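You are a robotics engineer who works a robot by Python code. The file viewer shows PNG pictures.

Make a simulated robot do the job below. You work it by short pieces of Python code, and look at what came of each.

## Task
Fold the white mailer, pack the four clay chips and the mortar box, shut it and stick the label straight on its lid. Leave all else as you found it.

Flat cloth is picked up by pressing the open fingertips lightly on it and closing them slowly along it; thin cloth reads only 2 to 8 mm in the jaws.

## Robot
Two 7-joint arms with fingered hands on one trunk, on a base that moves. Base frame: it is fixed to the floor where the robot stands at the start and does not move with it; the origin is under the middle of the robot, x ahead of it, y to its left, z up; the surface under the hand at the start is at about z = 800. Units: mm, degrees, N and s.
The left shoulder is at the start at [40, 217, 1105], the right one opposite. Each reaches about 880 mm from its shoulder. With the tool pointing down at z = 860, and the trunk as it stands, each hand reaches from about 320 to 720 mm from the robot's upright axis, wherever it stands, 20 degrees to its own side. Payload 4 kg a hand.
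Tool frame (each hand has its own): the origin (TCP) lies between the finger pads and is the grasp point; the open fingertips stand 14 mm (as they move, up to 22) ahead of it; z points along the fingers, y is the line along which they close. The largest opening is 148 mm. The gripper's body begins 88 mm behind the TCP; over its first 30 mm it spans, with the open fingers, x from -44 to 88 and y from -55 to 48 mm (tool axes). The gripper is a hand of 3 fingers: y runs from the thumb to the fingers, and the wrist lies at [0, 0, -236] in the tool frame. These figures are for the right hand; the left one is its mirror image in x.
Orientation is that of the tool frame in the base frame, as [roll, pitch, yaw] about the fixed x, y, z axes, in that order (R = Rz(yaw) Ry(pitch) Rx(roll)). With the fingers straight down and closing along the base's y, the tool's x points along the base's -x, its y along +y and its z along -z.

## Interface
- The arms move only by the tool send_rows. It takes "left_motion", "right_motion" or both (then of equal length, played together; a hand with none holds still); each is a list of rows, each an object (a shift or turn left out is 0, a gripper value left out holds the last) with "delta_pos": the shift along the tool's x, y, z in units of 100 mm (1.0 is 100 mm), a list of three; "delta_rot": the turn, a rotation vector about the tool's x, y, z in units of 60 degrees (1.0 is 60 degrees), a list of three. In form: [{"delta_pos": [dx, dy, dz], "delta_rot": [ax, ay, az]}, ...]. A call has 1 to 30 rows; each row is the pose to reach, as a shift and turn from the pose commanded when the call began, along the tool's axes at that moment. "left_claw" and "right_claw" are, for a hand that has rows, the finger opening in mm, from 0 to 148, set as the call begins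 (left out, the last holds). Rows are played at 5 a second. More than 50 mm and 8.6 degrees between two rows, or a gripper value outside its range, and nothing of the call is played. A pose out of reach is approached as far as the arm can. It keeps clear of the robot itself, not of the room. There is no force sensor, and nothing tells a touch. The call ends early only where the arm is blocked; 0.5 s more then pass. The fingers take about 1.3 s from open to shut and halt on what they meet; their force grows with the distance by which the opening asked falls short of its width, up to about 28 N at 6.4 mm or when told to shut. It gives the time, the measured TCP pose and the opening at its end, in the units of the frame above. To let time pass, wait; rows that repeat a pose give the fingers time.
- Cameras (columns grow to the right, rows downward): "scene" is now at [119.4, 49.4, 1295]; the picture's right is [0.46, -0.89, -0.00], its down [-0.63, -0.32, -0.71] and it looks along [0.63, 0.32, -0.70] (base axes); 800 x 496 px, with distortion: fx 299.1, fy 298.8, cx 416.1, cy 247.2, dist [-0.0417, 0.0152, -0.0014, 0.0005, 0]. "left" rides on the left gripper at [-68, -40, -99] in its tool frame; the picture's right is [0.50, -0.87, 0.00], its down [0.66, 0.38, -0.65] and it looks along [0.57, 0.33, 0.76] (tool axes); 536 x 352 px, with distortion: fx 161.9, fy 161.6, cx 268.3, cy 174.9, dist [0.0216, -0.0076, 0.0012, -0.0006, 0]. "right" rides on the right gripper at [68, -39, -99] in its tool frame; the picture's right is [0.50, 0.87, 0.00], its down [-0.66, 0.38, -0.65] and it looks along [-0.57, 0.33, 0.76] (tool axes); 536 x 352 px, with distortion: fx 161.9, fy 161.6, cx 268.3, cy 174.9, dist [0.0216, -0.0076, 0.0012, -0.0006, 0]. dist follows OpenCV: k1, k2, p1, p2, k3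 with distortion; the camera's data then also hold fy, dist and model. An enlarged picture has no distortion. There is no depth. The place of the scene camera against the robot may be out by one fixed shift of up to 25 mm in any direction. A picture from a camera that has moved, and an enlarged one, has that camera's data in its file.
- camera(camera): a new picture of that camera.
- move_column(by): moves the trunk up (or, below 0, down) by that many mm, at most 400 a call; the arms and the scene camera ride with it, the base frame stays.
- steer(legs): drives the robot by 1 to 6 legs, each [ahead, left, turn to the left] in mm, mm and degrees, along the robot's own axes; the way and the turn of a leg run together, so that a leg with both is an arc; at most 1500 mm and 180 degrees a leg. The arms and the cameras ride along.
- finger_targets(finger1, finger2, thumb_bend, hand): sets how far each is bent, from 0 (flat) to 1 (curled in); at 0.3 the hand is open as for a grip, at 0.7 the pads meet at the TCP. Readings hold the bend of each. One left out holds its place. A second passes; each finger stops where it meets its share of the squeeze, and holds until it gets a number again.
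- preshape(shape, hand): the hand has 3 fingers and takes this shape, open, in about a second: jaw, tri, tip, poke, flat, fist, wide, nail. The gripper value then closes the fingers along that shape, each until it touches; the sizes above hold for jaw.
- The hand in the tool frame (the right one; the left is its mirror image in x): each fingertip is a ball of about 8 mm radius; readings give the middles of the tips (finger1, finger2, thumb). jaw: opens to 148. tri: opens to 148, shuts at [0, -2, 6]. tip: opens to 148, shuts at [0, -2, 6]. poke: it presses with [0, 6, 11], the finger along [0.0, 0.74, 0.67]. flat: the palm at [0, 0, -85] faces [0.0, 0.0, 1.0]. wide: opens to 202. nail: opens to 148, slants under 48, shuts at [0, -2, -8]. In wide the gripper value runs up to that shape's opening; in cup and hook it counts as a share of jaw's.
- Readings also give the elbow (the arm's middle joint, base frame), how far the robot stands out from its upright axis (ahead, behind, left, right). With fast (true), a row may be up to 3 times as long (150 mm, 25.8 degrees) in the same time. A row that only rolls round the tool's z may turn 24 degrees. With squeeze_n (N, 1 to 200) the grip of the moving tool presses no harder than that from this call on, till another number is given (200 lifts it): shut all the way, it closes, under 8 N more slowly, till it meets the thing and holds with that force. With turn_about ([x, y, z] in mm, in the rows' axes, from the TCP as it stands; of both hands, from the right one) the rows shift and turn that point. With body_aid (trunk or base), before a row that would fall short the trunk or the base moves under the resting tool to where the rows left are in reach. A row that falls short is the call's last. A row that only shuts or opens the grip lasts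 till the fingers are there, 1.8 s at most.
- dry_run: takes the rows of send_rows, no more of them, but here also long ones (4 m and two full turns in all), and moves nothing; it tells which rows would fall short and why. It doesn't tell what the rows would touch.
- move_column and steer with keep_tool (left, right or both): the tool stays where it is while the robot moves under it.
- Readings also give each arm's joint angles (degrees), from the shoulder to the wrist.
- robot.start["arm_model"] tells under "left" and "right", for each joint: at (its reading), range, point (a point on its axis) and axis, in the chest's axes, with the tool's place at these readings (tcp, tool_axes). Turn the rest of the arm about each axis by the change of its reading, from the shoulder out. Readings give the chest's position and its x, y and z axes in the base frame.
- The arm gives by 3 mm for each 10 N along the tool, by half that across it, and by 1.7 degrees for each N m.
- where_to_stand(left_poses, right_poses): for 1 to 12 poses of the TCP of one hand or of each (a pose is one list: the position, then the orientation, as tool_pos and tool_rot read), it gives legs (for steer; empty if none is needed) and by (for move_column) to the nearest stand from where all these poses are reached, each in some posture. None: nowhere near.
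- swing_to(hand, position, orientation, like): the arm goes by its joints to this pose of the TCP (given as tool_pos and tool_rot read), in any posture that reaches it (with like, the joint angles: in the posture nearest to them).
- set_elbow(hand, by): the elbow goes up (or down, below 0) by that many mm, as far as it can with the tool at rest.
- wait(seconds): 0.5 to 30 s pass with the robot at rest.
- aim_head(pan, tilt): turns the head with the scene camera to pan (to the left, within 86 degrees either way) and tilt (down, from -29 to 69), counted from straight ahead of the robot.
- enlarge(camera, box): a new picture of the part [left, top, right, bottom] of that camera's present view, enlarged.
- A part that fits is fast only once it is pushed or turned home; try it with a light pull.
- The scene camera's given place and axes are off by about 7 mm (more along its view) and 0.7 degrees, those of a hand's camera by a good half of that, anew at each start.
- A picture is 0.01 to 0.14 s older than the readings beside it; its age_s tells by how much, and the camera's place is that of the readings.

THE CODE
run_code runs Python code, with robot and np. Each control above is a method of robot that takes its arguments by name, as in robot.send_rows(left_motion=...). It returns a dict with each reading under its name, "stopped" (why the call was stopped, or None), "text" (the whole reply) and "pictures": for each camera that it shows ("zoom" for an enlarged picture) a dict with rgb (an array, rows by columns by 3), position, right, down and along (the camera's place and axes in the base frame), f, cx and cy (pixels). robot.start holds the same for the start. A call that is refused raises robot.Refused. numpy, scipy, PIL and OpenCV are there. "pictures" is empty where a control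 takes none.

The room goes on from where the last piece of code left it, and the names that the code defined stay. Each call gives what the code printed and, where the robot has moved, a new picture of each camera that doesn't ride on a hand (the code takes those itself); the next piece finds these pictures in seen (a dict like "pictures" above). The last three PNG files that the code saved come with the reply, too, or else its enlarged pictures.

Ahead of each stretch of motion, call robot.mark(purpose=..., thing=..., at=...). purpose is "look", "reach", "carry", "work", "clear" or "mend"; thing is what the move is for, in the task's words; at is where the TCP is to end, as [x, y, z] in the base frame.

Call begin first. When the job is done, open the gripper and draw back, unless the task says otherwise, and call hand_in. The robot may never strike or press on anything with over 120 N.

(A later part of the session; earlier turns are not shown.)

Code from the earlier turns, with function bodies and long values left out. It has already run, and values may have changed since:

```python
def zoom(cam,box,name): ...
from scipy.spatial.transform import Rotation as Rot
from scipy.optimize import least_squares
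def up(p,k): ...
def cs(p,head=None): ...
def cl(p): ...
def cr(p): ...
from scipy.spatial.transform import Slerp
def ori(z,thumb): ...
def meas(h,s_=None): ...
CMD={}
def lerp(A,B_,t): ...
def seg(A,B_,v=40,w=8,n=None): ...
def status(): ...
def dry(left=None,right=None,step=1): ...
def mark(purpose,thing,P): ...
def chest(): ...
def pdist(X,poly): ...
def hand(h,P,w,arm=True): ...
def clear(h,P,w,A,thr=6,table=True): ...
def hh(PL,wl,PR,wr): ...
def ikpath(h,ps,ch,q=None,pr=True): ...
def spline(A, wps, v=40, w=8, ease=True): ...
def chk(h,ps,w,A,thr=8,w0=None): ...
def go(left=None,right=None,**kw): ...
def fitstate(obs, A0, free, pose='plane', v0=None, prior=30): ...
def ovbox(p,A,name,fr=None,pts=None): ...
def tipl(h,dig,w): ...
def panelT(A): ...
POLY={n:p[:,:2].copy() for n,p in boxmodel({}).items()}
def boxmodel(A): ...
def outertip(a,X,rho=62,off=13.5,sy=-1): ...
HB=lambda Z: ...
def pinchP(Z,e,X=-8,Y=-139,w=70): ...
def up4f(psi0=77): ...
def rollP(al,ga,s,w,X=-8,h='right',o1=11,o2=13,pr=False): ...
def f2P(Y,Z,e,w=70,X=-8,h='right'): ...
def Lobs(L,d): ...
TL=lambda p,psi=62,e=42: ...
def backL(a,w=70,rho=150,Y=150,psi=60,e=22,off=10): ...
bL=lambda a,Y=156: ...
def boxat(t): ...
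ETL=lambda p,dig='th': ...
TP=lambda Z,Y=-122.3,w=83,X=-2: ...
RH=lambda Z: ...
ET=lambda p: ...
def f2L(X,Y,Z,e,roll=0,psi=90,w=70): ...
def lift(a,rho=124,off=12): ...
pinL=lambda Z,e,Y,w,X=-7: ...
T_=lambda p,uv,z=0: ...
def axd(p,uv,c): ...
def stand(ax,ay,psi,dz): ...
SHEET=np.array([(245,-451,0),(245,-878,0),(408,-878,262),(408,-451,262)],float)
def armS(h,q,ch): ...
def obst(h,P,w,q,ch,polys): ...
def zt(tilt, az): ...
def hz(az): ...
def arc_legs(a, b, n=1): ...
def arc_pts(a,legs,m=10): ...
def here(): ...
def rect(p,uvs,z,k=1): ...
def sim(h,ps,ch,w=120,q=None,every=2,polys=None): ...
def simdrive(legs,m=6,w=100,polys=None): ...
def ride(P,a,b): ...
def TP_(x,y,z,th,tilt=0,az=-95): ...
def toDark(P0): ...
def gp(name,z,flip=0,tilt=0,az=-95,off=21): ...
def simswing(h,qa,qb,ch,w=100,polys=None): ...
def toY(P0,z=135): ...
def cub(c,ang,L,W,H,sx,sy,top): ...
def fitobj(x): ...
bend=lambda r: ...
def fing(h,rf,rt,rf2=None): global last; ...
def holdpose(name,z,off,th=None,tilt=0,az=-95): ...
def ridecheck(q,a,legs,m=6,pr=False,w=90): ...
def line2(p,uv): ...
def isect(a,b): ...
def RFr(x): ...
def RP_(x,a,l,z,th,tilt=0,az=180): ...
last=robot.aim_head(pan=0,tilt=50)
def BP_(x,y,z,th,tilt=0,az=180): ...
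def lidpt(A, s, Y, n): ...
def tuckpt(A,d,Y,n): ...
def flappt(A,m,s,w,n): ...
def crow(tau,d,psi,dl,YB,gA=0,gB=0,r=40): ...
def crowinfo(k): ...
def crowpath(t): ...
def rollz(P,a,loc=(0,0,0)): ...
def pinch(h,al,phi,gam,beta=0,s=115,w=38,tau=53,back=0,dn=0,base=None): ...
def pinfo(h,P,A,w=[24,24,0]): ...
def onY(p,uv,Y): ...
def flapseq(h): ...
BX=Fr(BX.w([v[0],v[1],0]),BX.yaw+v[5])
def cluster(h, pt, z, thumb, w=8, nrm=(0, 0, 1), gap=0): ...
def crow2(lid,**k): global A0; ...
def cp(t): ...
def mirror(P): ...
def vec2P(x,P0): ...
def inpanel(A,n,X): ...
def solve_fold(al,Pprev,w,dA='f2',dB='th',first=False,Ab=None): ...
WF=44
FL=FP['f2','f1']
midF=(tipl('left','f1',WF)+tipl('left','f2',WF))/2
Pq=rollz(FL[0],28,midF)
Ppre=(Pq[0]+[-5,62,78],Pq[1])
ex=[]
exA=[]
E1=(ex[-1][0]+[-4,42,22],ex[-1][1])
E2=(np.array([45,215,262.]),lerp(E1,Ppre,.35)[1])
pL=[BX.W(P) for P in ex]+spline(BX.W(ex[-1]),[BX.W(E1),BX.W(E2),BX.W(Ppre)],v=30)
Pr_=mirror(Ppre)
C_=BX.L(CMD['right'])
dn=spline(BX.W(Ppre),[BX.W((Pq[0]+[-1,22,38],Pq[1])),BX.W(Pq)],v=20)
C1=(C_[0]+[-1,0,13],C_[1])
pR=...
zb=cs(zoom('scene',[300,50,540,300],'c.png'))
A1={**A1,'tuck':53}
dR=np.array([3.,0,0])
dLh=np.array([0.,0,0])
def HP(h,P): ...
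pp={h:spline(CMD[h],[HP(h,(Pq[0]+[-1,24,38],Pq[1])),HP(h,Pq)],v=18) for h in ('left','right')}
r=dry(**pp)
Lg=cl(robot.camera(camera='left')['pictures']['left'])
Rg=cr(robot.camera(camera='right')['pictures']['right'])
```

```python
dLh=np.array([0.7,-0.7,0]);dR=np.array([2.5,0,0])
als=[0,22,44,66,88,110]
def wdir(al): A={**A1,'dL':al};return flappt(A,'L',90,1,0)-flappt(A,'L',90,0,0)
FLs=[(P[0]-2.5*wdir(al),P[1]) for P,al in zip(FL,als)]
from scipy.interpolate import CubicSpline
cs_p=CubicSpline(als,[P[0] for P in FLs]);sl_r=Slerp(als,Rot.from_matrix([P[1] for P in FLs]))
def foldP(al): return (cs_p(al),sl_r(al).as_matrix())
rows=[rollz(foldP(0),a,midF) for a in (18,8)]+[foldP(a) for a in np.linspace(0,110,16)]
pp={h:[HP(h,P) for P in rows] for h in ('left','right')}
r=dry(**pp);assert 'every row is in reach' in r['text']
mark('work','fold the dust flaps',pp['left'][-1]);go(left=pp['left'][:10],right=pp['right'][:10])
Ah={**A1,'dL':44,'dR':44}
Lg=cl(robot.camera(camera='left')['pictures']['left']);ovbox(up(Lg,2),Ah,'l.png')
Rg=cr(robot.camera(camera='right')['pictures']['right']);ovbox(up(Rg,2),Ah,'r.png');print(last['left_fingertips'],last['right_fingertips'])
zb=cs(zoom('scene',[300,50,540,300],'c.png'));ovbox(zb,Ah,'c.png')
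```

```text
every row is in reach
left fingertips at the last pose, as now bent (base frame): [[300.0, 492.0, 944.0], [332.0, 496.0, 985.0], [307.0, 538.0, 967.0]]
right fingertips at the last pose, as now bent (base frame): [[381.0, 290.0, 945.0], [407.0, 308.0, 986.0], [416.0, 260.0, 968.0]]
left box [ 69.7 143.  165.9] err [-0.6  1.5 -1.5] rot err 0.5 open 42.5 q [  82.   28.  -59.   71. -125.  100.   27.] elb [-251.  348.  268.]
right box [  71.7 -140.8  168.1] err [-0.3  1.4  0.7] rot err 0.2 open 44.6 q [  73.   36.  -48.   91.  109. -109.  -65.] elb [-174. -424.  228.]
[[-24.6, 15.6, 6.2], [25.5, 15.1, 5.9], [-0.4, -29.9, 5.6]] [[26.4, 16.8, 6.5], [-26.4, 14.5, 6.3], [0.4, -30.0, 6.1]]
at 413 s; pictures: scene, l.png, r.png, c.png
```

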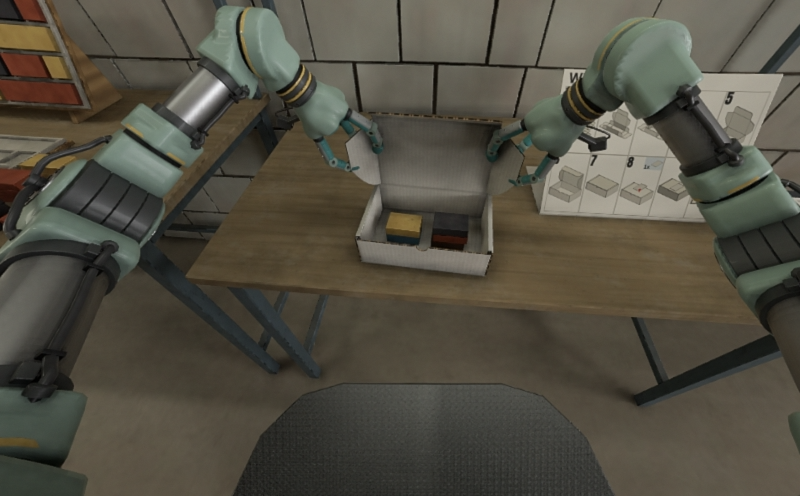

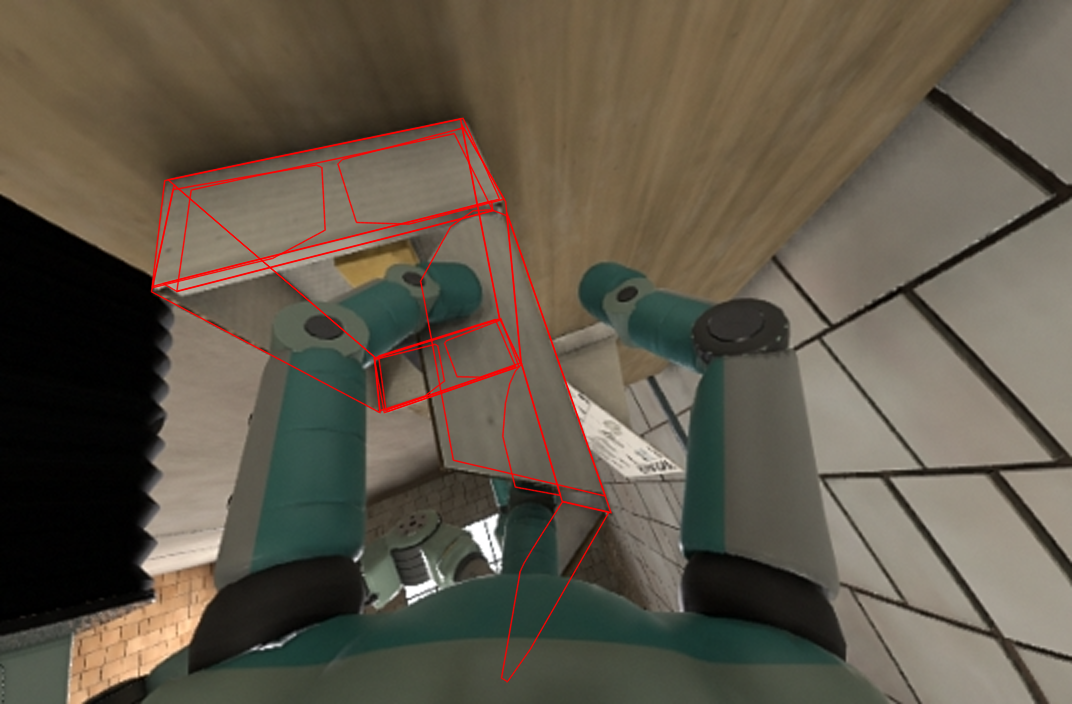

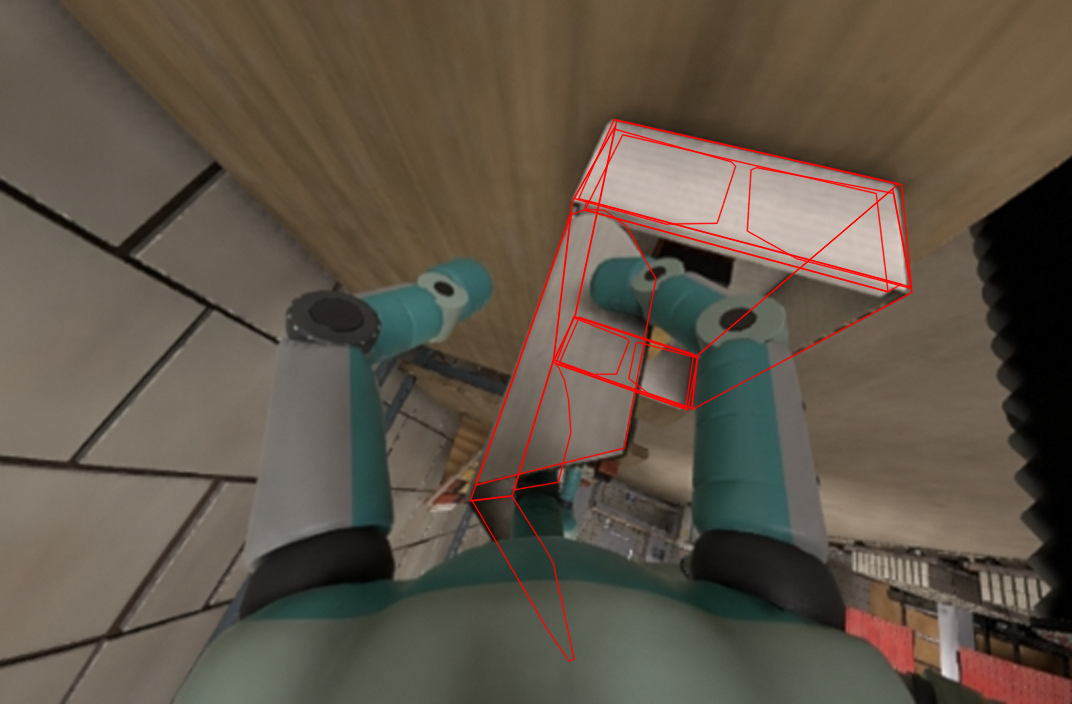

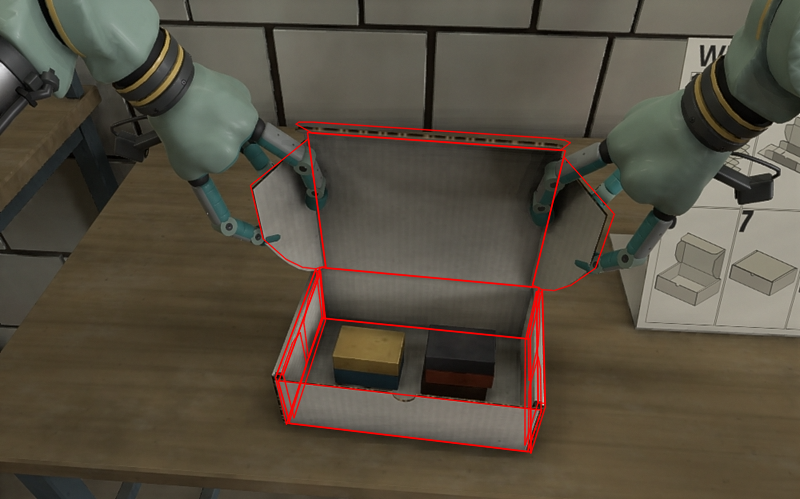

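```python
rows=[foldP(a) for a in np.linspace(51.3,107,9)[1:]]
go(left=[HP('left',P) for P in rows],right=[HP('right',P) for P in rows])
Ah={**A1,'dL':102,'dR':102}
Lg=cl(robot.camera(camera='left')['pictures']['left']);ovbox(up(Lg,2),Ah,'l.png')
Rg=cr(robot.camera(camera='right')['pictures']['right']);ovbox(up(Rg,2),Ah,'r.png');print(last['left_fingertips'],last['right_fingertips'])
zb=cs(zoom('scene',[300,50,540,300],'c.png'));ovbox(zb,Ah,'c.png')
```

```text
left box [ 49.8 122.6 170.2] err [-0.6  1.7 -0.7] rot err 0.2 open 42.7 q [  78.   34.  -70.  110. -164.   90.  114.] elb [-274.  379.  245.]
right box [  52.9 -122.9  169.8] err [ 0.7 -1.2 -1.1] rot err 0.4 open 44.6 q [  69.   32.  -58.  119.   74. -123.   10.] elb [-173. -399.  201.]
[[-25.7, 15.1, 6.4], [25.5, 15.1, 5.9], [-0.4, -29.9, 5.6]] [[25.3, 14.7, 6.1], [-25.8, 15.3, 6.5], [0.4, -30.0, 6.1]]
at 416 s; pictures: scene, l.png, r.png, c.png
```

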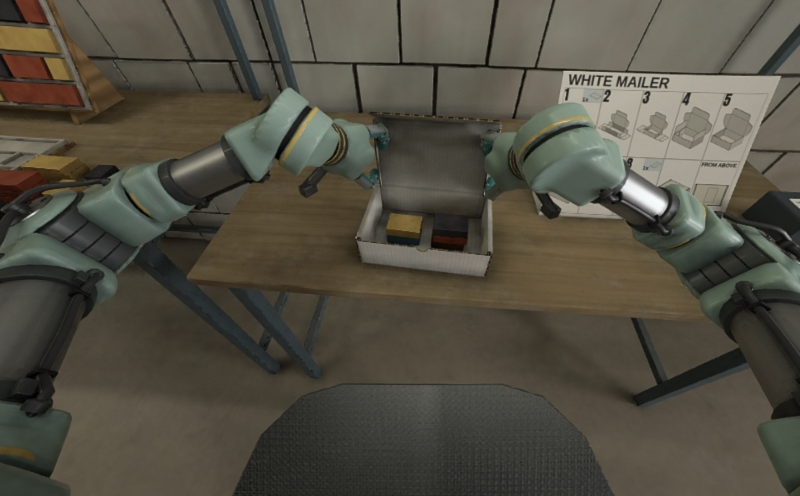

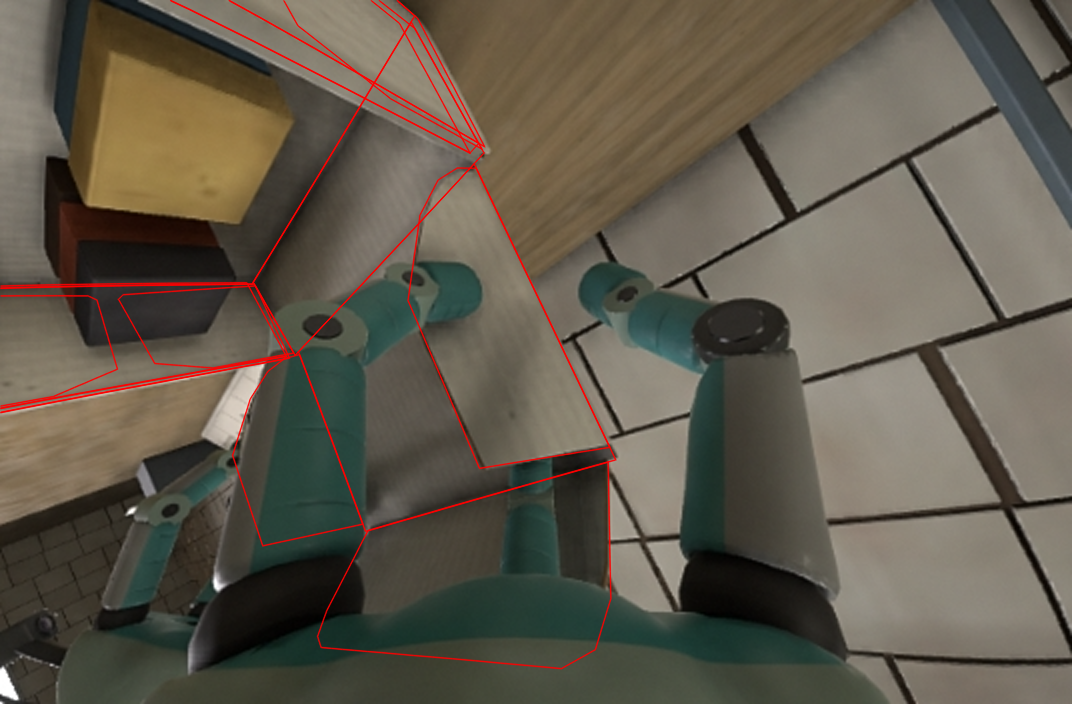

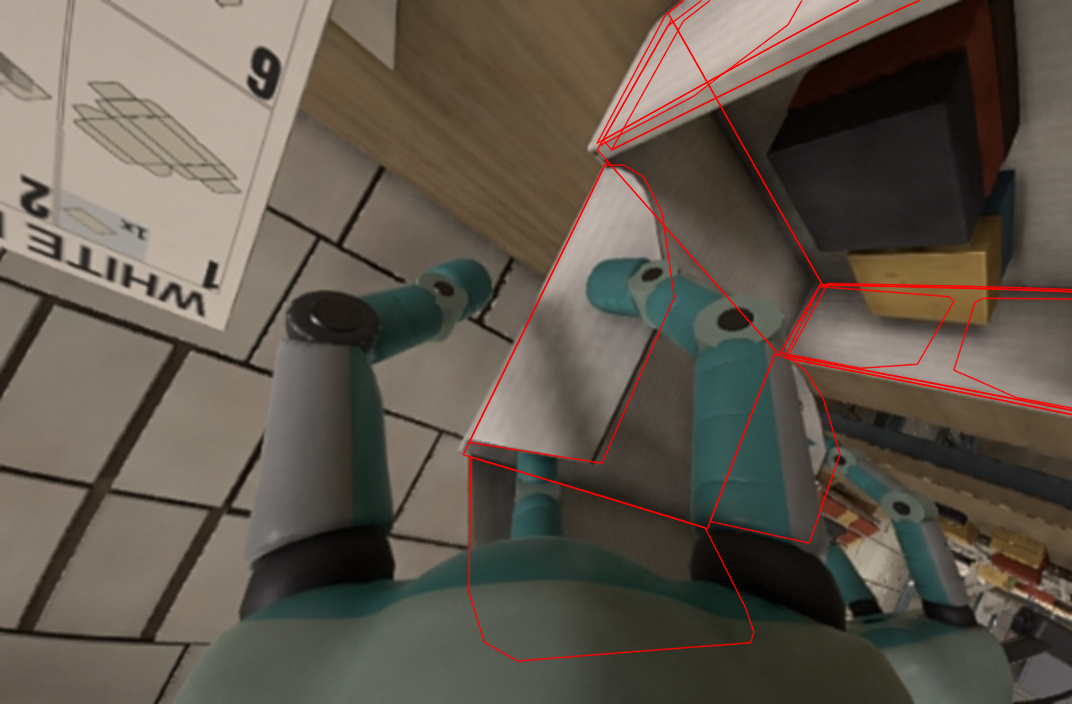

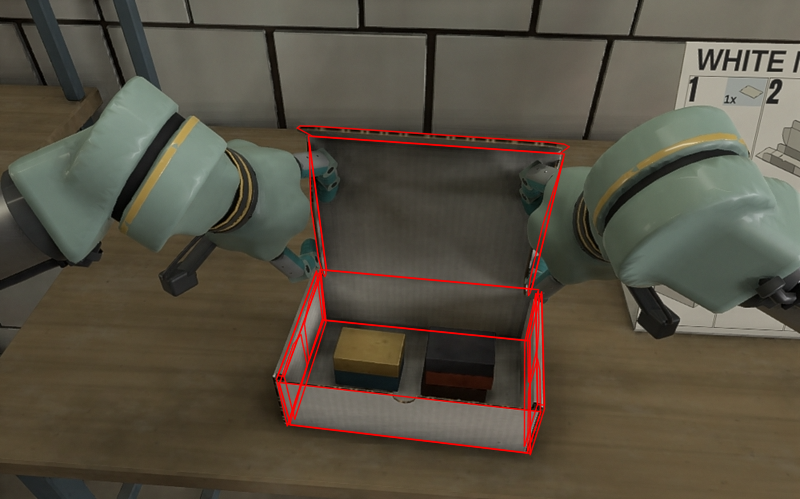

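```python
def hingeT(A,phi):
    # rigid motion of the lid from A to A with lid+phi
    return panelT({**A,'lid':A['lid']+phi})['lid']@np.linalg.inv(panelT(A)['lid'])
def mv(T,P): return (T[:3,:3]@P[0]+T[:3,3],T[:3,:3]@P[1])
def solve_str(w,P0,al=97,sB=102):
    A={**A1,'dL':al,'dR':al};nr=['f1T','f1d','f2T','f2d'];Ae={**A,'lid':A['lid']+54,'dL':91};Te=hingeT(A,54);bm=boxmodel(A);be=boxmodel(Ae)
    def f(x):
        P=vec2P(x,P0);S_,N_=hand('left',P,w);c=inpanel(A,'lid',P[0]+P[1]@tipl('left','f2',w));b=inpanel(A,'dL',P[0]+P[1]@tipl('left','f1',w))
        o=[3*(c[2]+9.4),3*(b[2]+9.4),.5*(c[1]-94),.3*(c[0]-143),max(0,c[0]-148),.5*(b[1]-46),.1*(b[0]-sB)];near=np.isin(N_,nr)
        for n in ('lid','dL','tuck'):
            d=pdist(S_[:,:3],bm[n])-S_[:,3];o+=list(np.maximum(0,np.where(near,0 if n!='tuck' else 2,3)-d))
        Se=S_[:,:3]@Te[:3,:3].T+Te[:3,3]
        for n in ('sL','oL','B'): o+=list(np.maximum(0,7-(pdist(Se,be[n])-S_[:,3])))
        o+=list(np.maximum(0,25-(Se[:,2]-S_[:,3])))
        wr=P[0]-236*P[1][:,2];o.append(0.3*max(0,np.linalg.norm(wr-[-564,158,301])-610))
        return np.r_[o,x[3:]*.02]
    s=least_squares(f,np.zeros(6),max_nfev=60);P=vec2P(s.x,P0)
    print(w,round(s.cost,1),'C',inpanel(A,'lid',P[0]+P[1]@tipl('left','f2',w)).round(),'B',inpanel(A,'dL',P[0]+P[1]@tipl('left','f1',w)).round(),'z',P[1][:,2].round(2),'th',(P[0]+P[1]@tipl('left','th',w)).round(),clear('left',P,w,A,6),'END',clear('left',mv(Te,P),w,Ae,12),'wrist',(P[0]-236*P[1][:,2]).round())
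    return P
P0=(np.array([75,128,185.]),ori([.2,-.78,-.6],[.8,.4,-.4]))
ST={w:solve_str(w,P0) for w in (60,72,84)}
```

```text
60 1.4 C [142.  94.  -9.] B [117.  46.  -9.] z [ 0.16 -0.59 -0.79] th [ 90. 147. 177.] {'lid': ('f2T', 0.5), 'tuck': ('f2d', 2.6), 'dL': ('f1T', 0.5)} END {'FL': ('f1m', 10.8), 'lid': ('f2T', 0.5), 'tuck': ('f2d', 2.6), 'dL': ('f1T', -4.3), 'oL': ('f1m', 7.8), 'sL': ('f1m', 7.8), 'iL': ('f1m', 9.8)} wrist [ 31. 264. 385.]
72 20.7 C [150.  84. -10.] B [113.  46. -10.] z [ 0.16 -0.63 -0.76] th [104. 143. 178.] {'lid': ('f2d', 0.9), 'tuck': ('f2d', 1.0), 'dL': ('f1T', 0.9)} END {'FL': ('f1m', 9.5), 'lid': ('f2d', 0.9), 'tuck': ('f2d', 1.0), 'dL': ('f1T', -3.9), 'oL': ('f1m', 6.1), 'sL': ('f1m', 6.1), 'iL': ('f1d', 8.7)} wrist [ 35. 269. 378.]
84 74.0 C [153.  80. -10.] B [ 92.  35. -10.] z [ 0.21 -0.76 -0.62] th [129. 134. 175.] {'lid': ('f2d', -0.5), 'tuck': ('f2d', -0.5), 'dL': ('f1T', 1.2)} END {'lid': ('f2d', -0.5), 'tuck': ('f2d', -0.5), 'dL': ('f1T', -2.5), 'oL': ('f1d', 5.6), 'sL': ('f1d', 5.6), 'iL': ('f1d', 8.1)} wrist [ 36. 295. 337.]
at 416 s; pictures: none, as the robot has not moved
```

```python
import inspect
status()
print(A1)
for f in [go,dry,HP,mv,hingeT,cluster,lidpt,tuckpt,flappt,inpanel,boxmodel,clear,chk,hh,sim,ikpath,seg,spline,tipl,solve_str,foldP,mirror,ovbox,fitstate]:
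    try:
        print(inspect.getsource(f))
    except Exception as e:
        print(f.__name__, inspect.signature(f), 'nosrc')
z=zoom('scene',[300,50,540,300],'a.png')
```

```text
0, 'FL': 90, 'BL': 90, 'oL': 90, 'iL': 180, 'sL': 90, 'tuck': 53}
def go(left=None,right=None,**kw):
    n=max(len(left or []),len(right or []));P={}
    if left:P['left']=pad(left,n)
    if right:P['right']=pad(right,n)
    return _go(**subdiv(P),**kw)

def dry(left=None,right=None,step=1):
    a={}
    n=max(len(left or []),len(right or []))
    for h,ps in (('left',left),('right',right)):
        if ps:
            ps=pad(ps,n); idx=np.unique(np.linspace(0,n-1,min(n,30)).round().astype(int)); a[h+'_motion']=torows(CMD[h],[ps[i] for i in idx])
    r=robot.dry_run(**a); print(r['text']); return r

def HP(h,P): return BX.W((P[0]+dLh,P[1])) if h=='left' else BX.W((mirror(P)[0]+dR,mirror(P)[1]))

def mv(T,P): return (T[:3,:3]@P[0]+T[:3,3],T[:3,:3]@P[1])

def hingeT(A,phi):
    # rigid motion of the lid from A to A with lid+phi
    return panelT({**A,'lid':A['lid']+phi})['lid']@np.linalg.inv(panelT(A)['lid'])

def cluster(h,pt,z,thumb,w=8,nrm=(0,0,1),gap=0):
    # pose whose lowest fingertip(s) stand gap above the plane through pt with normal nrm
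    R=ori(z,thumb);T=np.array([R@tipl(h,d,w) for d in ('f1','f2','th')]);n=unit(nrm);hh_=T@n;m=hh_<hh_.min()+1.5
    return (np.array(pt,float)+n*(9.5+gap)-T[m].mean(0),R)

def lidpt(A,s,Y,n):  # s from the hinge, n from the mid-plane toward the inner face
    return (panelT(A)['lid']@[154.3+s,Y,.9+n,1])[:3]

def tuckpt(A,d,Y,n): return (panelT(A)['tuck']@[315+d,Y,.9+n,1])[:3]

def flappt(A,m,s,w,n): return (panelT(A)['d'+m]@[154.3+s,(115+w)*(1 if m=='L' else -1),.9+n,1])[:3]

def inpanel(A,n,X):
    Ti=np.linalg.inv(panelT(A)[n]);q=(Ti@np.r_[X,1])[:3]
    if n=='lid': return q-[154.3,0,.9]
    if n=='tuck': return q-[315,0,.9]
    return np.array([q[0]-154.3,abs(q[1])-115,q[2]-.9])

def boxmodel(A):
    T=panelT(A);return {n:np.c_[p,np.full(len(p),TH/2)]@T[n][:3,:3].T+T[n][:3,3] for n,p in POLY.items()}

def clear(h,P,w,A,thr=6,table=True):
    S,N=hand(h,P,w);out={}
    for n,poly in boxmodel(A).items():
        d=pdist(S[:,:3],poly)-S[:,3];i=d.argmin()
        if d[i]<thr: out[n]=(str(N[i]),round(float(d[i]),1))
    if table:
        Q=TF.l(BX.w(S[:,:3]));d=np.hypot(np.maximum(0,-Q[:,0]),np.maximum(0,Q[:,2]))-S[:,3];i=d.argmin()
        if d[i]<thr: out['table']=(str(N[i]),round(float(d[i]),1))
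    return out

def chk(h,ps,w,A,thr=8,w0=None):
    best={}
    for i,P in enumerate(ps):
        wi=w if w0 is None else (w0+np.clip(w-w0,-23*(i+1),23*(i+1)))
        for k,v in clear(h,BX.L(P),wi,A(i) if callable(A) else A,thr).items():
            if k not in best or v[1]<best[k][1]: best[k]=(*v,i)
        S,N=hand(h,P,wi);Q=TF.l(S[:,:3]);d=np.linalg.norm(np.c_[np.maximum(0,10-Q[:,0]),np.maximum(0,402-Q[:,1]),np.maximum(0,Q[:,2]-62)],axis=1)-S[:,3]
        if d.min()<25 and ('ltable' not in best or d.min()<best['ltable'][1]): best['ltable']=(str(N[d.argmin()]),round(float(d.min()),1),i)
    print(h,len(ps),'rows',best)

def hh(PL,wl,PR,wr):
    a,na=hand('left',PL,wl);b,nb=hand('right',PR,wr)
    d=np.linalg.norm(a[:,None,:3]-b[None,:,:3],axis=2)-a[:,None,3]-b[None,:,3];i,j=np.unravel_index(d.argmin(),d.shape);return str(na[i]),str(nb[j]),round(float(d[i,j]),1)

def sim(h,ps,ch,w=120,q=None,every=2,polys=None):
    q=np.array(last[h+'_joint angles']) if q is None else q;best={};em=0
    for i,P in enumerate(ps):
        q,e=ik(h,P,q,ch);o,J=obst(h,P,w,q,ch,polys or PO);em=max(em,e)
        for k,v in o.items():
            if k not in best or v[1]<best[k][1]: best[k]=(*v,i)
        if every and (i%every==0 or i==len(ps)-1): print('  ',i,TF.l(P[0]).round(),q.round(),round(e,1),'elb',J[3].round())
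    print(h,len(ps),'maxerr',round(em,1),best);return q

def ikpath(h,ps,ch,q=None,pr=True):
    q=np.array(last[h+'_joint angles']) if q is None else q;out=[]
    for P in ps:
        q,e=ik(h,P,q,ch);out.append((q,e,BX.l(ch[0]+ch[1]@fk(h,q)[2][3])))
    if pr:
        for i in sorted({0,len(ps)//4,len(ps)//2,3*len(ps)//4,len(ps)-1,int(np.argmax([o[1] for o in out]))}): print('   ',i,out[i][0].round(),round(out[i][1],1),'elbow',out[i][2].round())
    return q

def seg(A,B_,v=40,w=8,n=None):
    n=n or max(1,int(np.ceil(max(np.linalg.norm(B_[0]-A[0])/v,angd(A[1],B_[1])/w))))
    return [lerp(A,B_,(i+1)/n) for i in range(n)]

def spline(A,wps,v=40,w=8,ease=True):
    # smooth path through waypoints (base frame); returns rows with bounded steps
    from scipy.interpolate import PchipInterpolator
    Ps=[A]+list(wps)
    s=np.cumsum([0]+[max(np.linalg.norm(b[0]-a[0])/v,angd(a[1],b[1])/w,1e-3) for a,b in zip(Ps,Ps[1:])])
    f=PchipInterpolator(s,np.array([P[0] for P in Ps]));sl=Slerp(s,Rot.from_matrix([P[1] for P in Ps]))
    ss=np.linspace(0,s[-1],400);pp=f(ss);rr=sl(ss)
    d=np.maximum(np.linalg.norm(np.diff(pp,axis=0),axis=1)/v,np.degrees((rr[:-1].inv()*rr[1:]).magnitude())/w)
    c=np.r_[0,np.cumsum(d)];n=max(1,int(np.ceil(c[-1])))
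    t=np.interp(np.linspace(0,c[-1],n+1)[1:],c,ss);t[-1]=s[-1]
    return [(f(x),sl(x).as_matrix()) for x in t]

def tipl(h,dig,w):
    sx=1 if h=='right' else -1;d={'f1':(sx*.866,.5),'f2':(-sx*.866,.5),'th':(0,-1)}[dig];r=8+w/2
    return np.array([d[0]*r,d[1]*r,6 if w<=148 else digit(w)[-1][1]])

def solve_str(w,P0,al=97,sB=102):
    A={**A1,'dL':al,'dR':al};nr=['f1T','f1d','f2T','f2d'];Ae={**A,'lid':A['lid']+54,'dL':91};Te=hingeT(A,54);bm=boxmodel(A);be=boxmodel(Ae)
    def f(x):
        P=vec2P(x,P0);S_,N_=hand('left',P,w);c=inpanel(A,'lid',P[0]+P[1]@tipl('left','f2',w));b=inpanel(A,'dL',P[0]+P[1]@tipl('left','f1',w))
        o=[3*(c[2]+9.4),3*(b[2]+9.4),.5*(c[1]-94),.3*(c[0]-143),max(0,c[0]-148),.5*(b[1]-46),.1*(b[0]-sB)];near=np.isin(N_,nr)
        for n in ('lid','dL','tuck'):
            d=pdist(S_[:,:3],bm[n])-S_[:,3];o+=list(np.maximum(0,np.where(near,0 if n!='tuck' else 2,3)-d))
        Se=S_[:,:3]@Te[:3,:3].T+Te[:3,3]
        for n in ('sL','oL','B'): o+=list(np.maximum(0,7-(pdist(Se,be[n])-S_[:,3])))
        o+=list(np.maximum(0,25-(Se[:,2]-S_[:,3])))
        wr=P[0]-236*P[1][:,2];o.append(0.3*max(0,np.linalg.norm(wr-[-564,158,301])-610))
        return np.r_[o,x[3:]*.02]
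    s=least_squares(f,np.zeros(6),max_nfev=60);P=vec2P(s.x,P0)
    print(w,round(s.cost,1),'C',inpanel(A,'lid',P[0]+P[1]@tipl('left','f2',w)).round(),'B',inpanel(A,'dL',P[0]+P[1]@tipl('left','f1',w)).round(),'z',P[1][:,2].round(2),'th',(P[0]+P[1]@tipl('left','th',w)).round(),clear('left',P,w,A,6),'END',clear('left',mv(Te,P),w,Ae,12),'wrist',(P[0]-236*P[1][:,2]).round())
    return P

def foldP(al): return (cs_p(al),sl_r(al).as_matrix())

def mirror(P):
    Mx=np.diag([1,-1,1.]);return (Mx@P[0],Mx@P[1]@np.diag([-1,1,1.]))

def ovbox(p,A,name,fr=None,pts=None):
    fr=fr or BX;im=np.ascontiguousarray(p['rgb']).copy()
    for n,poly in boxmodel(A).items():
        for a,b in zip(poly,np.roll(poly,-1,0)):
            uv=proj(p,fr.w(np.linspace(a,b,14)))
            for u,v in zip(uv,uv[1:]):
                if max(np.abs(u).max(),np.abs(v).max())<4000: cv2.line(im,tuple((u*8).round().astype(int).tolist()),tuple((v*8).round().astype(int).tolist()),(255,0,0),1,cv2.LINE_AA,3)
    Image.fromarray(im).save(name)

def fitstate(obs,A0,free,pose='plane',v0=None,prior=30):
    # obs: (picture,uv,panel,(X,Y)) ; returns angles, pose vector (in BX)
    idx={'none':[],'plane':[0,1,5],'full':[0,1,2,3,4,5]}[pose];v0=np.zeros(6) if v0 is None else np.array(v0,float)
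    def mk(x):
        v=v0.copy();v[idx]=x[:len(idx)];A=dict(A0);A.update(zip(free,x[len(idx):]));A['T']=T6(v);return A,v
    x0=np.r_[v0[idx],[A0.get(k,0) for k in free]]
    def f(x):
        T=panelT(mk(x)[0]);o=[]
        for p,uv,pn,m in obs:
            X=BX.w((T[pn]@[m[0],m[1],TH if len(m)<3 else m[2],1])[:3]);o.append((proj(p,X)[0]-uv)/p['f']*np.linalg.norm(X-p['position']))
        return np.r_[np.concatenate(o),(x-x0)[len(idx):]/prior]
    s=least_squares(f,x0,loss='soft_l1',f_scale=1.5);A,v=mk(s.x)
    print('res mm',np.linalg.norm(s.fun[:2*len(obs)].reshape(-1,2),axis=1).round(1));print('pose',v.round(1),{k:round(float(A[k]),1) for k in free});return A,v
at 416 s; pictures: a.png
```

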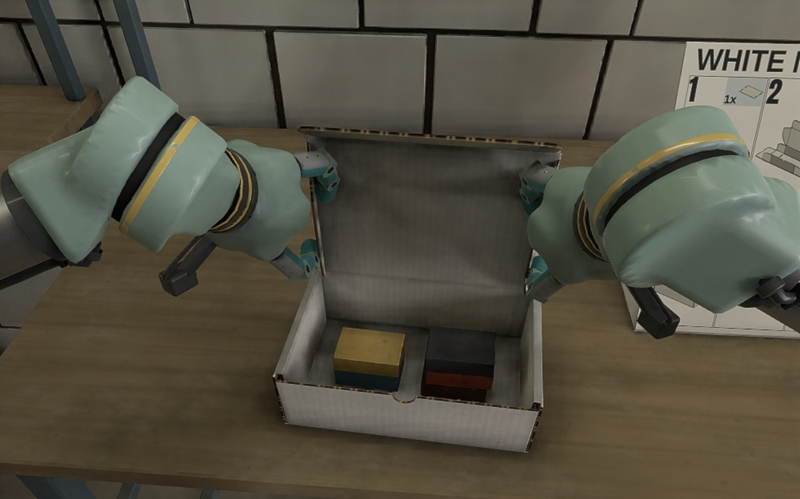

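```python
status()
print(A1)
print('dLh',dLh,'dR',dR)
np.set_printoptions(suppress=True,precision=2,linewidth=170)
for w in ST: print(w,ST[w][0],ST[w][1])
for h in ('left','right'):
    P=BX.L(CMD[h]);print(h,P[0],P[1], BX.L(meas(h))[0])
print({k:v for k,v in POLY.items() if k in ('lid','tuck','dL','F','iL','oL')})
```

```text
left box [ 49.8 122.6 170.2] err [-0.6  1.7 -0.7] rot err 0.2 open 42.7 q [  78.   34.  -70.  110. -164.   90.  114.] elb [-274.  379.  245.]
right box [  52.9 -122.9  169.8] err [ 0.7 -1.2 -1.1] rot err 0.4 open 44.6 q [  69.   32.  -58.  119.   74. -123.   10.] elb [-173. -399.  201.]
{'B': 86, 'lid': 8, 'F': 86, 'FR': 90, 'BR': 90, 'iR': 180, 'oR': 90, 'sR': 90, 'FL': 90, 'BL': 90, 'oL': 90, 'iL': 180, 'sL': 90, 'tuck': 53}
dLh [ 0.7 -0.7  0. ] dR [2.5 0.  0. ]
60 [ 68.51 123.78 198.26] [[ 0.82 -0.55  0.16]
 [-0.37 -0.72 -0.59]
 [ 0.44  0.43 -0.79]]
72 [ 72.99 119.22 199.41] [[ 0.71 -0.69  0.16]
 [-0.46 -0.62 -0.63]
 [ 0.54  0.38 -0.76]]
84 [ 85.26 116.34 191.72] [[ 0.48 -0.85  0.21]
 [-0.47 -0.45 -0.76]
 [ 0.74  0.27 -0.62]]
left [ 50.35 120.97 170.88] [[ 0.6  -0.2   0.78]
 [-0.18 -0.98 -0.11]
 [ 0.78 -0.07 -0.62]] [ 49.77 122.65 170.2 ]
right [  52.15 -121.67  170.88] [[-0.6  -0.2   0.78]
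 [-0.18  0.98  0.11]
 [-0.78 -0.07 -0.62]] [  52.9  -122.86  169.8 ]
{'F': array([[ -81.3, -122.5],
       [-154.3, -122.5],
       [-154.3,  122.5],
       [ -81.3,  122.5]]), 'lid': array([[ 154.3, -115. ],
       [ 315. , -115. ],
       [ 315. ,  115. ],
       [ 154.3,  115. ]]), 'tuck': array([[ 315., -111.],
       [ 366., -111.],
       [ 379., -105.],
       [ 384.,  -92.],
       [ 384.,   92.],
       [ 379.,  105.],
       [ 366.,  111.],
       [ 315.,  111.]]), 'dL': array([[157. , 115. ],
       [160. , 128. ],
       [170. , 143. ],
       [190. , 160. ],
       [226. , 179.5],
       [286.5, 179.5],
       [309. , 115. ]]), 'oL': array([[-83. , 125.7],
       [ 83. , 125.7],
       [ 83. , 199. ],
       [-83. , 199. ]]), 'iL': array([[-78.5, 205.3],
       [ 78.5, 205.3],
       [ 75.3, 276.3],
       [-75.3, 276.3]])}
at 416 s; pictures: none, as the robot has not moved
```

```python
S60=ST[60]
def f1at(al,s=117,w=46,gap=0,A=None):
    A={**(A or A1),'dL':al}; return flappt(A,'L',s,w,-9.4-gap)
def strP(al,gap=0,w=46,R=None):
    R=S60[1] if R is None else R
    return (f1at(al,w=w,gap=gap)-R@tipl('left','f1',60),R)
print(strP(97)[0],S60[0])
for al in (40,48,60,75,90,97):
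    P=strP(al);print(al,P[0],clear('left',P,60,{**A1,'dL':al},12), inpanel(A1,'lid',P[0]+P[1]@tipl('left','f2',60)))
P0=foldP(107)
for d in (0,15,30,45,55,70):
    P=(P0[0]-d*P0[1][:,2],P0[1])
    print(d,P[0],[ (al,clear('left',P,44,{**A1,'dL':al},6)) for al in (48,75,100)])
```

```text
[ 68.03 123.74 198.29] [ 68.51 123.78 198.26]
40 [ 92.4 161.3 200. ] {'dL': ('f1m', -4.6)} [142.15 132.   -33.39]
48 [ 86.89 157.78 199.61] {'dL': ('f1m', -2.4)} [142.15 128.48 -27.87]
60 [ 79.66 151.16 199.11] {'dL': ('f1T', 0.6)} [142.15 121.86 -20.62]
75 [ 72.82 141.   198.63] {'lid': ('f2T', 4.8), 'tuck': ('f2d', 7.0), 'dL': ('f1T', 0.5)} [142.15 111.7  -13.76]
90 [ 68.83 129.42 198.35] {'lid': ('f2T', 0.8), 'tuck': ('f2d', 2.8), 'dL': ('f1T', 0.5)} [142.15 100.12  -9.76]
97 [ 68.03 123.74 198.29] {'lid': ('f2T', 0.0), 'tuck': ('f2d', 2.1), 'dL': ('f1T', 0.5)} [142.15  94.44  -8.96]
0 [ 49.65 121.67 170.88] [(48, {'lid': ('f2T', 2.9), 'dL': ('thT', 4.2)}), (75, {'lid': ('f2T', 2.9)}), (100, {'lid': ('f2T', 2.9), 'dL': ('f1d', -4.9)})]
15 [ 38.02 123.38 180.19] [(48, {'dL': ('thT', -1.9)}), (75, {}), (100, {'dL': ('f2T', -1.5)})]
30 [ 26.39 125.09 189.51] [(48, {'tuck': ('f2p', 4.7), 'dL': ('thT', -7.9)}), (75, {'tuck': ('f2p', 4.7)}), (100, {'tuck': ('f2p', 4.7), 'dL': ('f2T', -5.1)})]
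45 [ 14.75 126.8  198.82] [(48, {'tuck': ('f2p', 3.9), 'dL': ('thT', -3.7)}), (75, {'tuck': ('f2p', 3.9)}), (100, {'tuck': ('f2p', 3.9), 'dL': ('f2T', -4.2)})]
55 [  7.   127.94 205.03] [(48, {'dL': ('thT', 3.0)}), (75, {}), (100, {'dL': ('f2T', 4.6)})]
70 [ -4.63 129.65 214.35] [(48, {}), (75, {}), (100, {})]
at 416 s; pictures: none, as the robot has not moved
```

```python
def flapsim(ps,ws,al0,rest=48,A=None,pr=True):
    al=al0;out=[]
    for i,(P,w) in enumerate(zip(ps,ws)):
        Ai=A(i) if callable(A) else (A or A1)
        S_,N_=hand('left',P,w)
        def dd(a):
            d=pdist(S_[:,:3],boxmodel({**Ai,'dL':a})['dL'])-S_[:,3];j=d.argmin();return d[j],str(N_[j])
        while dd(al)[0]<0 and al<125 and dd(al+1)[0]>dd(al)[0]: al+=1
        while al>rest and dd(al-1)[0]>=0: al-=1
        c=clear('left',P,w,{**Ai,'dL':al},7);out.append(al)
        if pr: print(i,P[0].round(),w,al,c)
    return out
P0=foldP(107)
W1=(P0[0]-52*P0[1][:,2]+[0,5,0],P0[1])
W3=strP(48,gap=14,w=52); W3=(W3[0]+[0,0,3],W3[1])
Rm=lerp(W1,W3,.5)[1]
W2=(np.array([35,178,222.]),Rm)
wps=[W1,W2,W3,strP(55,2,50),strP(75),strP(90),S60]
ps=spline(P0,wps,v=14,w=5)
ws=[44 if i<6 else 60 for i in range(len(ps))]
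_=flapsim(ps,ws,104)
```

```text
0 [ 38. 122. 178.] 44 104 {'dL': ('f2T', -2.1)}
1 [ 26. 124. 186.] 44 104 {'dL': ('f2T', -6.4)}
2 [ 16. 127. 194.] 44 112 {'tuck': ('f2p', 6.9), 'dL': ('f2d', 0.1)}
3 [  9. 133. 203.] 44 48 {'dL': ('thT', 0.9)}
4 [ 11. 141. 209.] 44 48 {'tuck': ('f2m', 3.8), 'dL': ('thT', 3.8)}
5 [ 16. 153. 214.] 44 48 {}
6 [ 21. 165. 218.] 60 48 {}
7 [ 29. 175. 221.] 60 48 {}
8 [ 36. 178. 222.] 60 48 {}
9 [ 48. 178. 220.] 60 48 {}
10 [ 61. 177. 216.] 60 48 {'dL': ('f1T', 1.1)}
11 [ 74. 176. 212.] 60 48 {'dL': ('f1d', 4.4)}
12 [ 87. 174. 207.] 60 48 {}
13 [ 92. 172. 203.] 60 48 {}
14 [ 83. 162. 200.] 60 50 {'dL': ('f1m', 1.0)}
15 [ 76. 150. 199.] 60 50 {'dL': ('f1m', -7.8)}
16 [ 71. 137. 199.] 60 48 {'lid': ('f2T', 3.2), 'tuck': ('f2d', 5.2), 'dL': ('f2T', 5.1)}
17 [ 69. 124. 198.] 60 48 {'lid': ('f2T', 0.5), 'tuck': ('f2d', 2.6)}
at 416 s; pictures: none, as the robot has not moved
```

```python
for al in (107,100,90,75,60,45): 
    P=foldP(al);print(al,P[0],P[1][:,2],P[1][:,1])
def fine(P0,ps,k=5):
    o=[]
    for a,b in zip([P0]+ps[:-1],ps): o+=[lerp(a,b,(i+1)/k) for i in range(k)]
    return o
def flapsim2(P0,ps,w,al0,rest=48,A=None,k=5,wfun=None):
    al=al0;F=fine(P0,ps,k);worst=(9,'')
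    for i,P in enumerate(F):
        Ai=A((i+1)/k-1) if callable(A) else (A or A1)
        wi=wfun((i+1)/k-1) if wfun else w
        S_,N_=hand('left',P,wi)
        def dd(a):
            d=pdist(S_[:,:3],boxmodel({**Ai,'dL':a})['dL'])-S_[:,3];j=d.argmin();return d[j],str(N_[j])
        while dd(al)[0]<0 and al<125 and dd(al+1)[0]>dd(al)[0]: al+=1
        while al>rest and dd(al-1)[0]>=min(0,dd(al)[0]): al-=1
        worst=min(worst,dd(al))
        if (i+1)%k==0:
            print((i+1)//k-1,P[0].round(),wi,al,round(worst[0],1),worst[1],clear('left',P,wi,{**Ai,'dL':al},7));worst=(9,'')
Wd=[(foldP(107-35*t)[0]-foldP(107-35*t)[1][:,2]*50*t,foldP(107-35*t)[1]) for t in (.25,.5,.75,1)]
flapsim2(P0,Wd,44,104)
```

```text
107 [ 49.65 121.67 170.88] [ 0.78 -0.11 -0.62] [-0.2  -0.98 -0.07]
100 [ 50.82 125.28 170.38] [ 0.73 -0.18 -0.65] [-0.3  -0.95 -0.08]
90 [ 53.41 130.01 169.89] [ 0.66 -0.26 -0.7 ] [-0.44 -0.89 -0.08]
75 [ 58.86 135.99 169.25] [ 0.55 -0.37 -0.75] [-0.64 -0.76 -0.1 ]
60 [ 65.46 140.41 168.26] [ 0.41 -0.42 -0.81] [-0.8  -0.58 -0.11]
45 [ 72.58 143.19 166.5 ] [ 0.25 -0.42 -0.87] [-0.93 -0.37 -0.09]
0 [ 42. 129. 179.] 44 93 -1.3 f2T {'tuck': ('f2p', 6.0), 'dL': ('f2T', -1.3)}
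1 [ 37. 137. 187.] 44 81 -2.2 f1d {'tuck': ('f2p', 2.0), 'dL': ('f2T', -2.2)}
2 [ 34. 146. 197.] 44 69 -2.7 f2T {'tuck': ('f2p', -1.0), 'dL': ('f2T', -1.8)}
3 [ 34. 156. 207.] 44 48 -1.2 f1T {'tuck': ('f2m', 5.2), 'dL': ('f2T', 5.9)}
at 416 s; pictures: none, as the robot has not moved
```

```python
def polyN(poly):
    n=np.cross(poly[1]-poly[0],poly[2]-poly[1]);return n/np.linalg.norm(n)
def pen(P,w,A,n,S=None):
    S_,N_=S or hand('left',P,w);return pdist(S_[:,:3],boxmodel(A)[n])-S_[:,3],N_
bm1=boxmodel(A1)
BMd={a:boxmodel({**A1,'dL':a})['dL'] for a in range(30,115)}
def optpose(Pn,w,als,sides,margin=1.0,wt=(.08,.05)):
    # sides: dict digit-> +1 must be outside / -1 inside
    def f(x):
        P=vec2P(x,Pn);S_,N_=hand('left',P,w);o=[]
        o+=list(np.maximum(0,5-(pdist(S_[:,:3],bm1['tuck'])-S_[:,3])))
        o+=list(np.maximum(0,2.5-(pdist(S_[:,:3],bm1['lid'])-S_[:,3])))
        f1=np.char.startswith(N_,'f1')
        for a in als: o+=list(np.maximum(0,np.where(f1,margin,2.5)-(pdist(S_[:,:3],BMd[a])-S_[:,3])))
        return np.r_[o,x[:3]*wt[0],x[3:]*wt[1]]
    s=least_squares(f,np.zeros(6),max_nfev=40);print(s.x.round(1),round(s.cost,2));return vec2P(s.x,Pn)
Wd2=[optpose(P,44,[a],None,0) for P,a in zip(Wd,(92,80,68,56))]
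flapsim2(P0,Wd2,44,104)
```

```text
[ 0.1 -1.5  0.   4.4  0.1 -3.7] 0.05
[-0.2 -1.3 -0.   6.1 -1.  -6. ] 0.1
[-2.9 -1.1 -1.   0.5 -2.2 -4.3] 0.06
[-0.5 -0.5  0.3 -0.1 -0.3 -0.8] 0.0
0 [ 42. 127. 179.] 44 93 0.1 f1T {'dL': ('f1T', 0.9)}
1 [ 37. 136. 187.] 44 81 0.1 f1T {'dL': ('f1T', 1.1)}
2 [ 31. 145. 196.] 44 69 0.0 f1T {'tuck': ('f2p', 5.0), 'dL': ('f1T', 0.4)}
3 [ 33. 156. 207.] 44 48 7.1 f2T {'tuck': ('f2m', 5.7)}
at 416 s; pictures: none, as the robot has not moved
```

```python
Wa=Wd2[3]
W3=strP(46,gap=13,w=50); W3=(W3[0]+[-3,0,4],W3[1])
Wm=optpose((np.array([55,176,222.]),lerp(Wa,W3,.55)[1]),60,[40,48,56],None,6)
wps=Wd2+[Wm,W3,strP(52,4,48),strP(75,1),strP(90),S60]
psT=spline(P0,wps,v=13,w=5)
flapsim2(P0,psT,44,104,wfun=lambda i:44 if i<4 else min(60,44+16*(i-4)))
```

```text
[0. 0. 0. 0. 0. 0.] 0.0
0 [ 47. 123. 173.] 44 101 0.1 f1T {'lid': ('f2T', 6.9), 'dL': ('f1T', 0.1)}
1 [ 44. 125. 176.] 44 96 0.3 f1T {'dL': ('f1T', 0.6)}
2 [ 41. 128. 180.] 44 91 0.7 f1T {'dL': ('f1T', 1.0)}
3 [ 39. 132. 184.] 44 85 0.2 f1T {'dL': ('f1T', 0.8)}
4 [ 36. 137. 189.] 44.0 79 0.1 f1T {'tuck': ('f2p', 6.8), 'dL': ('f1T', 0.4)}
5 [ 31. 144. 195.] 60 48 0.2 f1T {'tuck': ('f2p', 1.9)}
6 [ 32. 152. 204.] 60 48 9  {'tuck': ('f2m', 1.1)}
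7 [ 35. 160. 211.] 60 48 8.9 f2T {'tuck': ('f2m', 3.1)}
8 [ 40. 167. 216.] 60 48 7.3 f2T {}
9 [ 47. 173. 220.] 60 48 8.2 f2T {}
10 [ 54. 176. 222.] 60 48 9  {}
11 [ 65. 176. 220.] 60 48 5.7 f1T {'dL': ('f1T', 5.7)}
12 [ 76. 175. 215.] 60 48 5.7 f1T {}
13 [ 87. 173. 209.] 60 48 8.7 f1d {}
14 [ 90. 168. 202.] 60 48 7.8 f1m {}
15 [ 84. 158. 199.] 60 53 0.1 f1m {'dL': ('f1m', 1.1)}
16 [ 76. 148. 199.] 60 66 0.4 f1m {'dL': ('f1T', 0.6)}
17 [ 71. 136. 198.] 60 81 0.2 f1T {'lid': ('f2T', 2.6), 'tuck': ('f2d', 4.5), 'dL': ('f1T', 0.2)}
18 [ 69. 124. 198.] 60 97 0.1 f1T {'lid': ('f2T', 0.5), 'tuck': ('f2d', 2.6), 'dL': ('f1T', 0.5)}
at 416 s; pictures: none, as the robot has not moved
```

```python
psT=spline(P0,wps,v=16,w=7)
print(len(psT))
flapsim2(P0,psT,44,104,wfun=lambda i:44 if i<6 else min(60,44+16*(i-6)))
rot=[mv(hingeT(A1,ph),S60) for ph in np.arange(6,55,6)]
for h in ('left','right'):
    print(h); ikpath(h,[HP(h,P) for P in psT+rot],chest())
r=dry(left=[HP('left',P) for P in psT+rot],right=[HP('right',P) for P in psT+rot])
```

```text
14
0 [ 45. 124. 175.] 44 99 0.1 f1T {'dL': ('f1T', 0.5)}
1 [ 42. 128. 179.] 44 91 0.2 f1T {'dL': ('f1T', 0.3)}
2 [ 38. 134. 185.] 44 83 0.1 f1T {'dL': ('f1T', 0.7)}
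3 [ 32. 142. 193.] 44 73 0.3 f1T {'tuck': ('f2p', 5.3), 'dL': ('f1T', 0.3)}
4 [ 32. 153. 205.] 44 48 0.0 f1T {'tuck': ('f2p', 5.0)}
5 [ 37. 163. 213.] 44 48 3.4 f2T {'dL': ('f2T', 3.6)}
6 [ 46. 173. 220.] 44.0 48 3.7 f2T {'dL': ('f1T', 6.3)}
7 [ 57. 176. 222.] 60 48 6.6 f1T {}
8 [ 72. 175. 217.] 60 48 5.7 f1T {'dL': ('f1T', 6.9)}
9 [ 86. 173. 210.] 60 48 7.6 f1d {}
10 [ 89. 166. 201.] 60 48 5.2 f1m {'dL': ('f1m', 5.2)}
11 [ 80. 153. 199.] 60 58 0.0 f1m {'dL': ('f1m', 0.6)}
12 [ 72. 139. 199.] 60 77 0.1 f1T {'lid': ('f2T', 3.8), 'tuck': ('f2d', 5.8), 'dL': ('f1T', 0.2)}
13 [ 69. 124. 198.] 60 97 0.2 f1T {'lid': ('f2T', 0.5), 'tuck': ('f2d', 2.6), 'dL': ('f1T', 0.5)}
left
    0 [  79.   35.  -70.  108. -157.   87.  106.] 0.0 elbow [-278.  385.  256.]
    5 [  86.   39.  -65.   88. -118.   87.   61.] 0.0 elbow [-290.  403.  294.]
    9 [  93.   22.  -69.   40. -106.  105.   36.] 0.0 elbow [-232.  315.  330.]
    11 [  91.   21.  -69.   41. -106.  106.   39.] 0.0 elbow [-228.  309.  322.]
    17 [  72.   39.  -55.   95. -116.   78.   69.] 0.0 elbow [-304.  406.  228.]
    22 [  44.   48.  -45.  118. -136.   46.   77.] 0.0 elbow [-400.  436.  131.]
right
    0 [  69.   33.  -56.  118.   77. -119.    1.] 0.0 elbow [-172. -408.  205.]
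    5 [  73.   42.  -45.  106.  105. -108.  -37.] 0.0 elbow [-190. -459.  237.]
    11 [  76.   34.  -45.   74.  124. -110.  -42.] 0.0 elbow [-166. -416.  249.]
    17 [ 59.  40. -37. 113.  96. -95. -38.] 0.0 elbow [-209. -456.  173.]
    22 [ 29.  39. -28. 134.  52. -73. -55.] 0.0 elbow [-307. -469.   59.]
every row is in reach
left fingertips at the last pose, as now bent (base frame): [[231.0, 476.0, 901.0], [244.0, 461.0, 949.0], [254.0, 509.0, 934.0]]
right fingertips at the last pose, as now bent (base frame): [[319.0, 255.0, 902.0], [318.0, 275.0, 950.0], [359.0, 246.0, 935.0]]
at 416 s; pictures: scene
```

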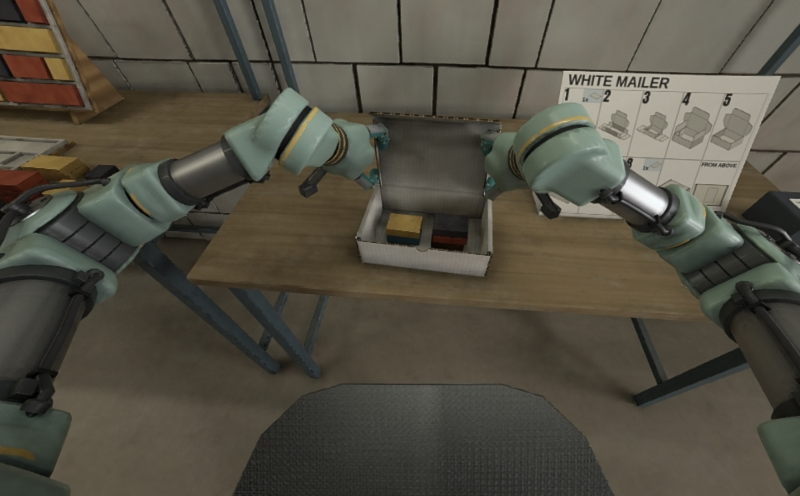

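```python
_=sim('right',[HP('right',P) for P in psT+rot],chest(),60,every=0)
_=sim('left',[HP('left',P) for P in psT+rot],chest(),60,every=0)
mark('reach','lid and dust flaps of the mailer',HP('left',psT[-1]))
go(left=[HP('left',P) for P in psT[:7]],right=[HP('right',P) for P in psT[:7]])
status()
z=zoom('scene',[300,50,540,300],'a.png')
zc=cs(z) if 'cs' in globals() else z
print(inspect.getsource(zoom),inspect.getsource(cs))
```

```text
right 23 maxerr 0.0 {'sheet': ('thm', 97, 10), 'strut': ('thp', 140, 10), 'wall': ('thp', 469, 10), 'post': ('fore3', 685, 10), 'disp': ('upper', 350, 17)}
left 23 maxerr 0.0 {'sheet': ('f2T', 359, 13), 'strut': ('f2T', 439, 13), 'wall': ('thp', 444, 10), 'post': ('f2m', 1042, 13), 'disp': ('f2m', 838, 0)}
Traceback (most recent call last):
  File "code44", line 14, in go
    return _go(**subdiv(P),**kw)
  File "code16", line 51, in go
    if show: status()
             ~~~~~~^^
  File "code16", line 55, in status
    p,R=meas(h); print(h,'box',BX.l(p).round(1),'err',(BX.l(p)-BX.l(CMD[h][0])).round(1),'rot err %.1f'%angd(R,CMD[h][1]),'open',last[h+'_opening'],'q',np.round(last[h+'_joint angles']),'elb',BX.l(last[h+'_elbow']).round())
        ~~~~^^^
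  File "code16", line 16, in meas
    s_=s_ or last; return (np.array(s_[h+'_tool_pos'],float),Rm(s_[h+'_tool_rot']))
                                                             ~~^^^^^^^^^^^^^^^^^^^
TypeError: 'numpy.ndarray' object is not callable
at 419 s; pictures: scene
```

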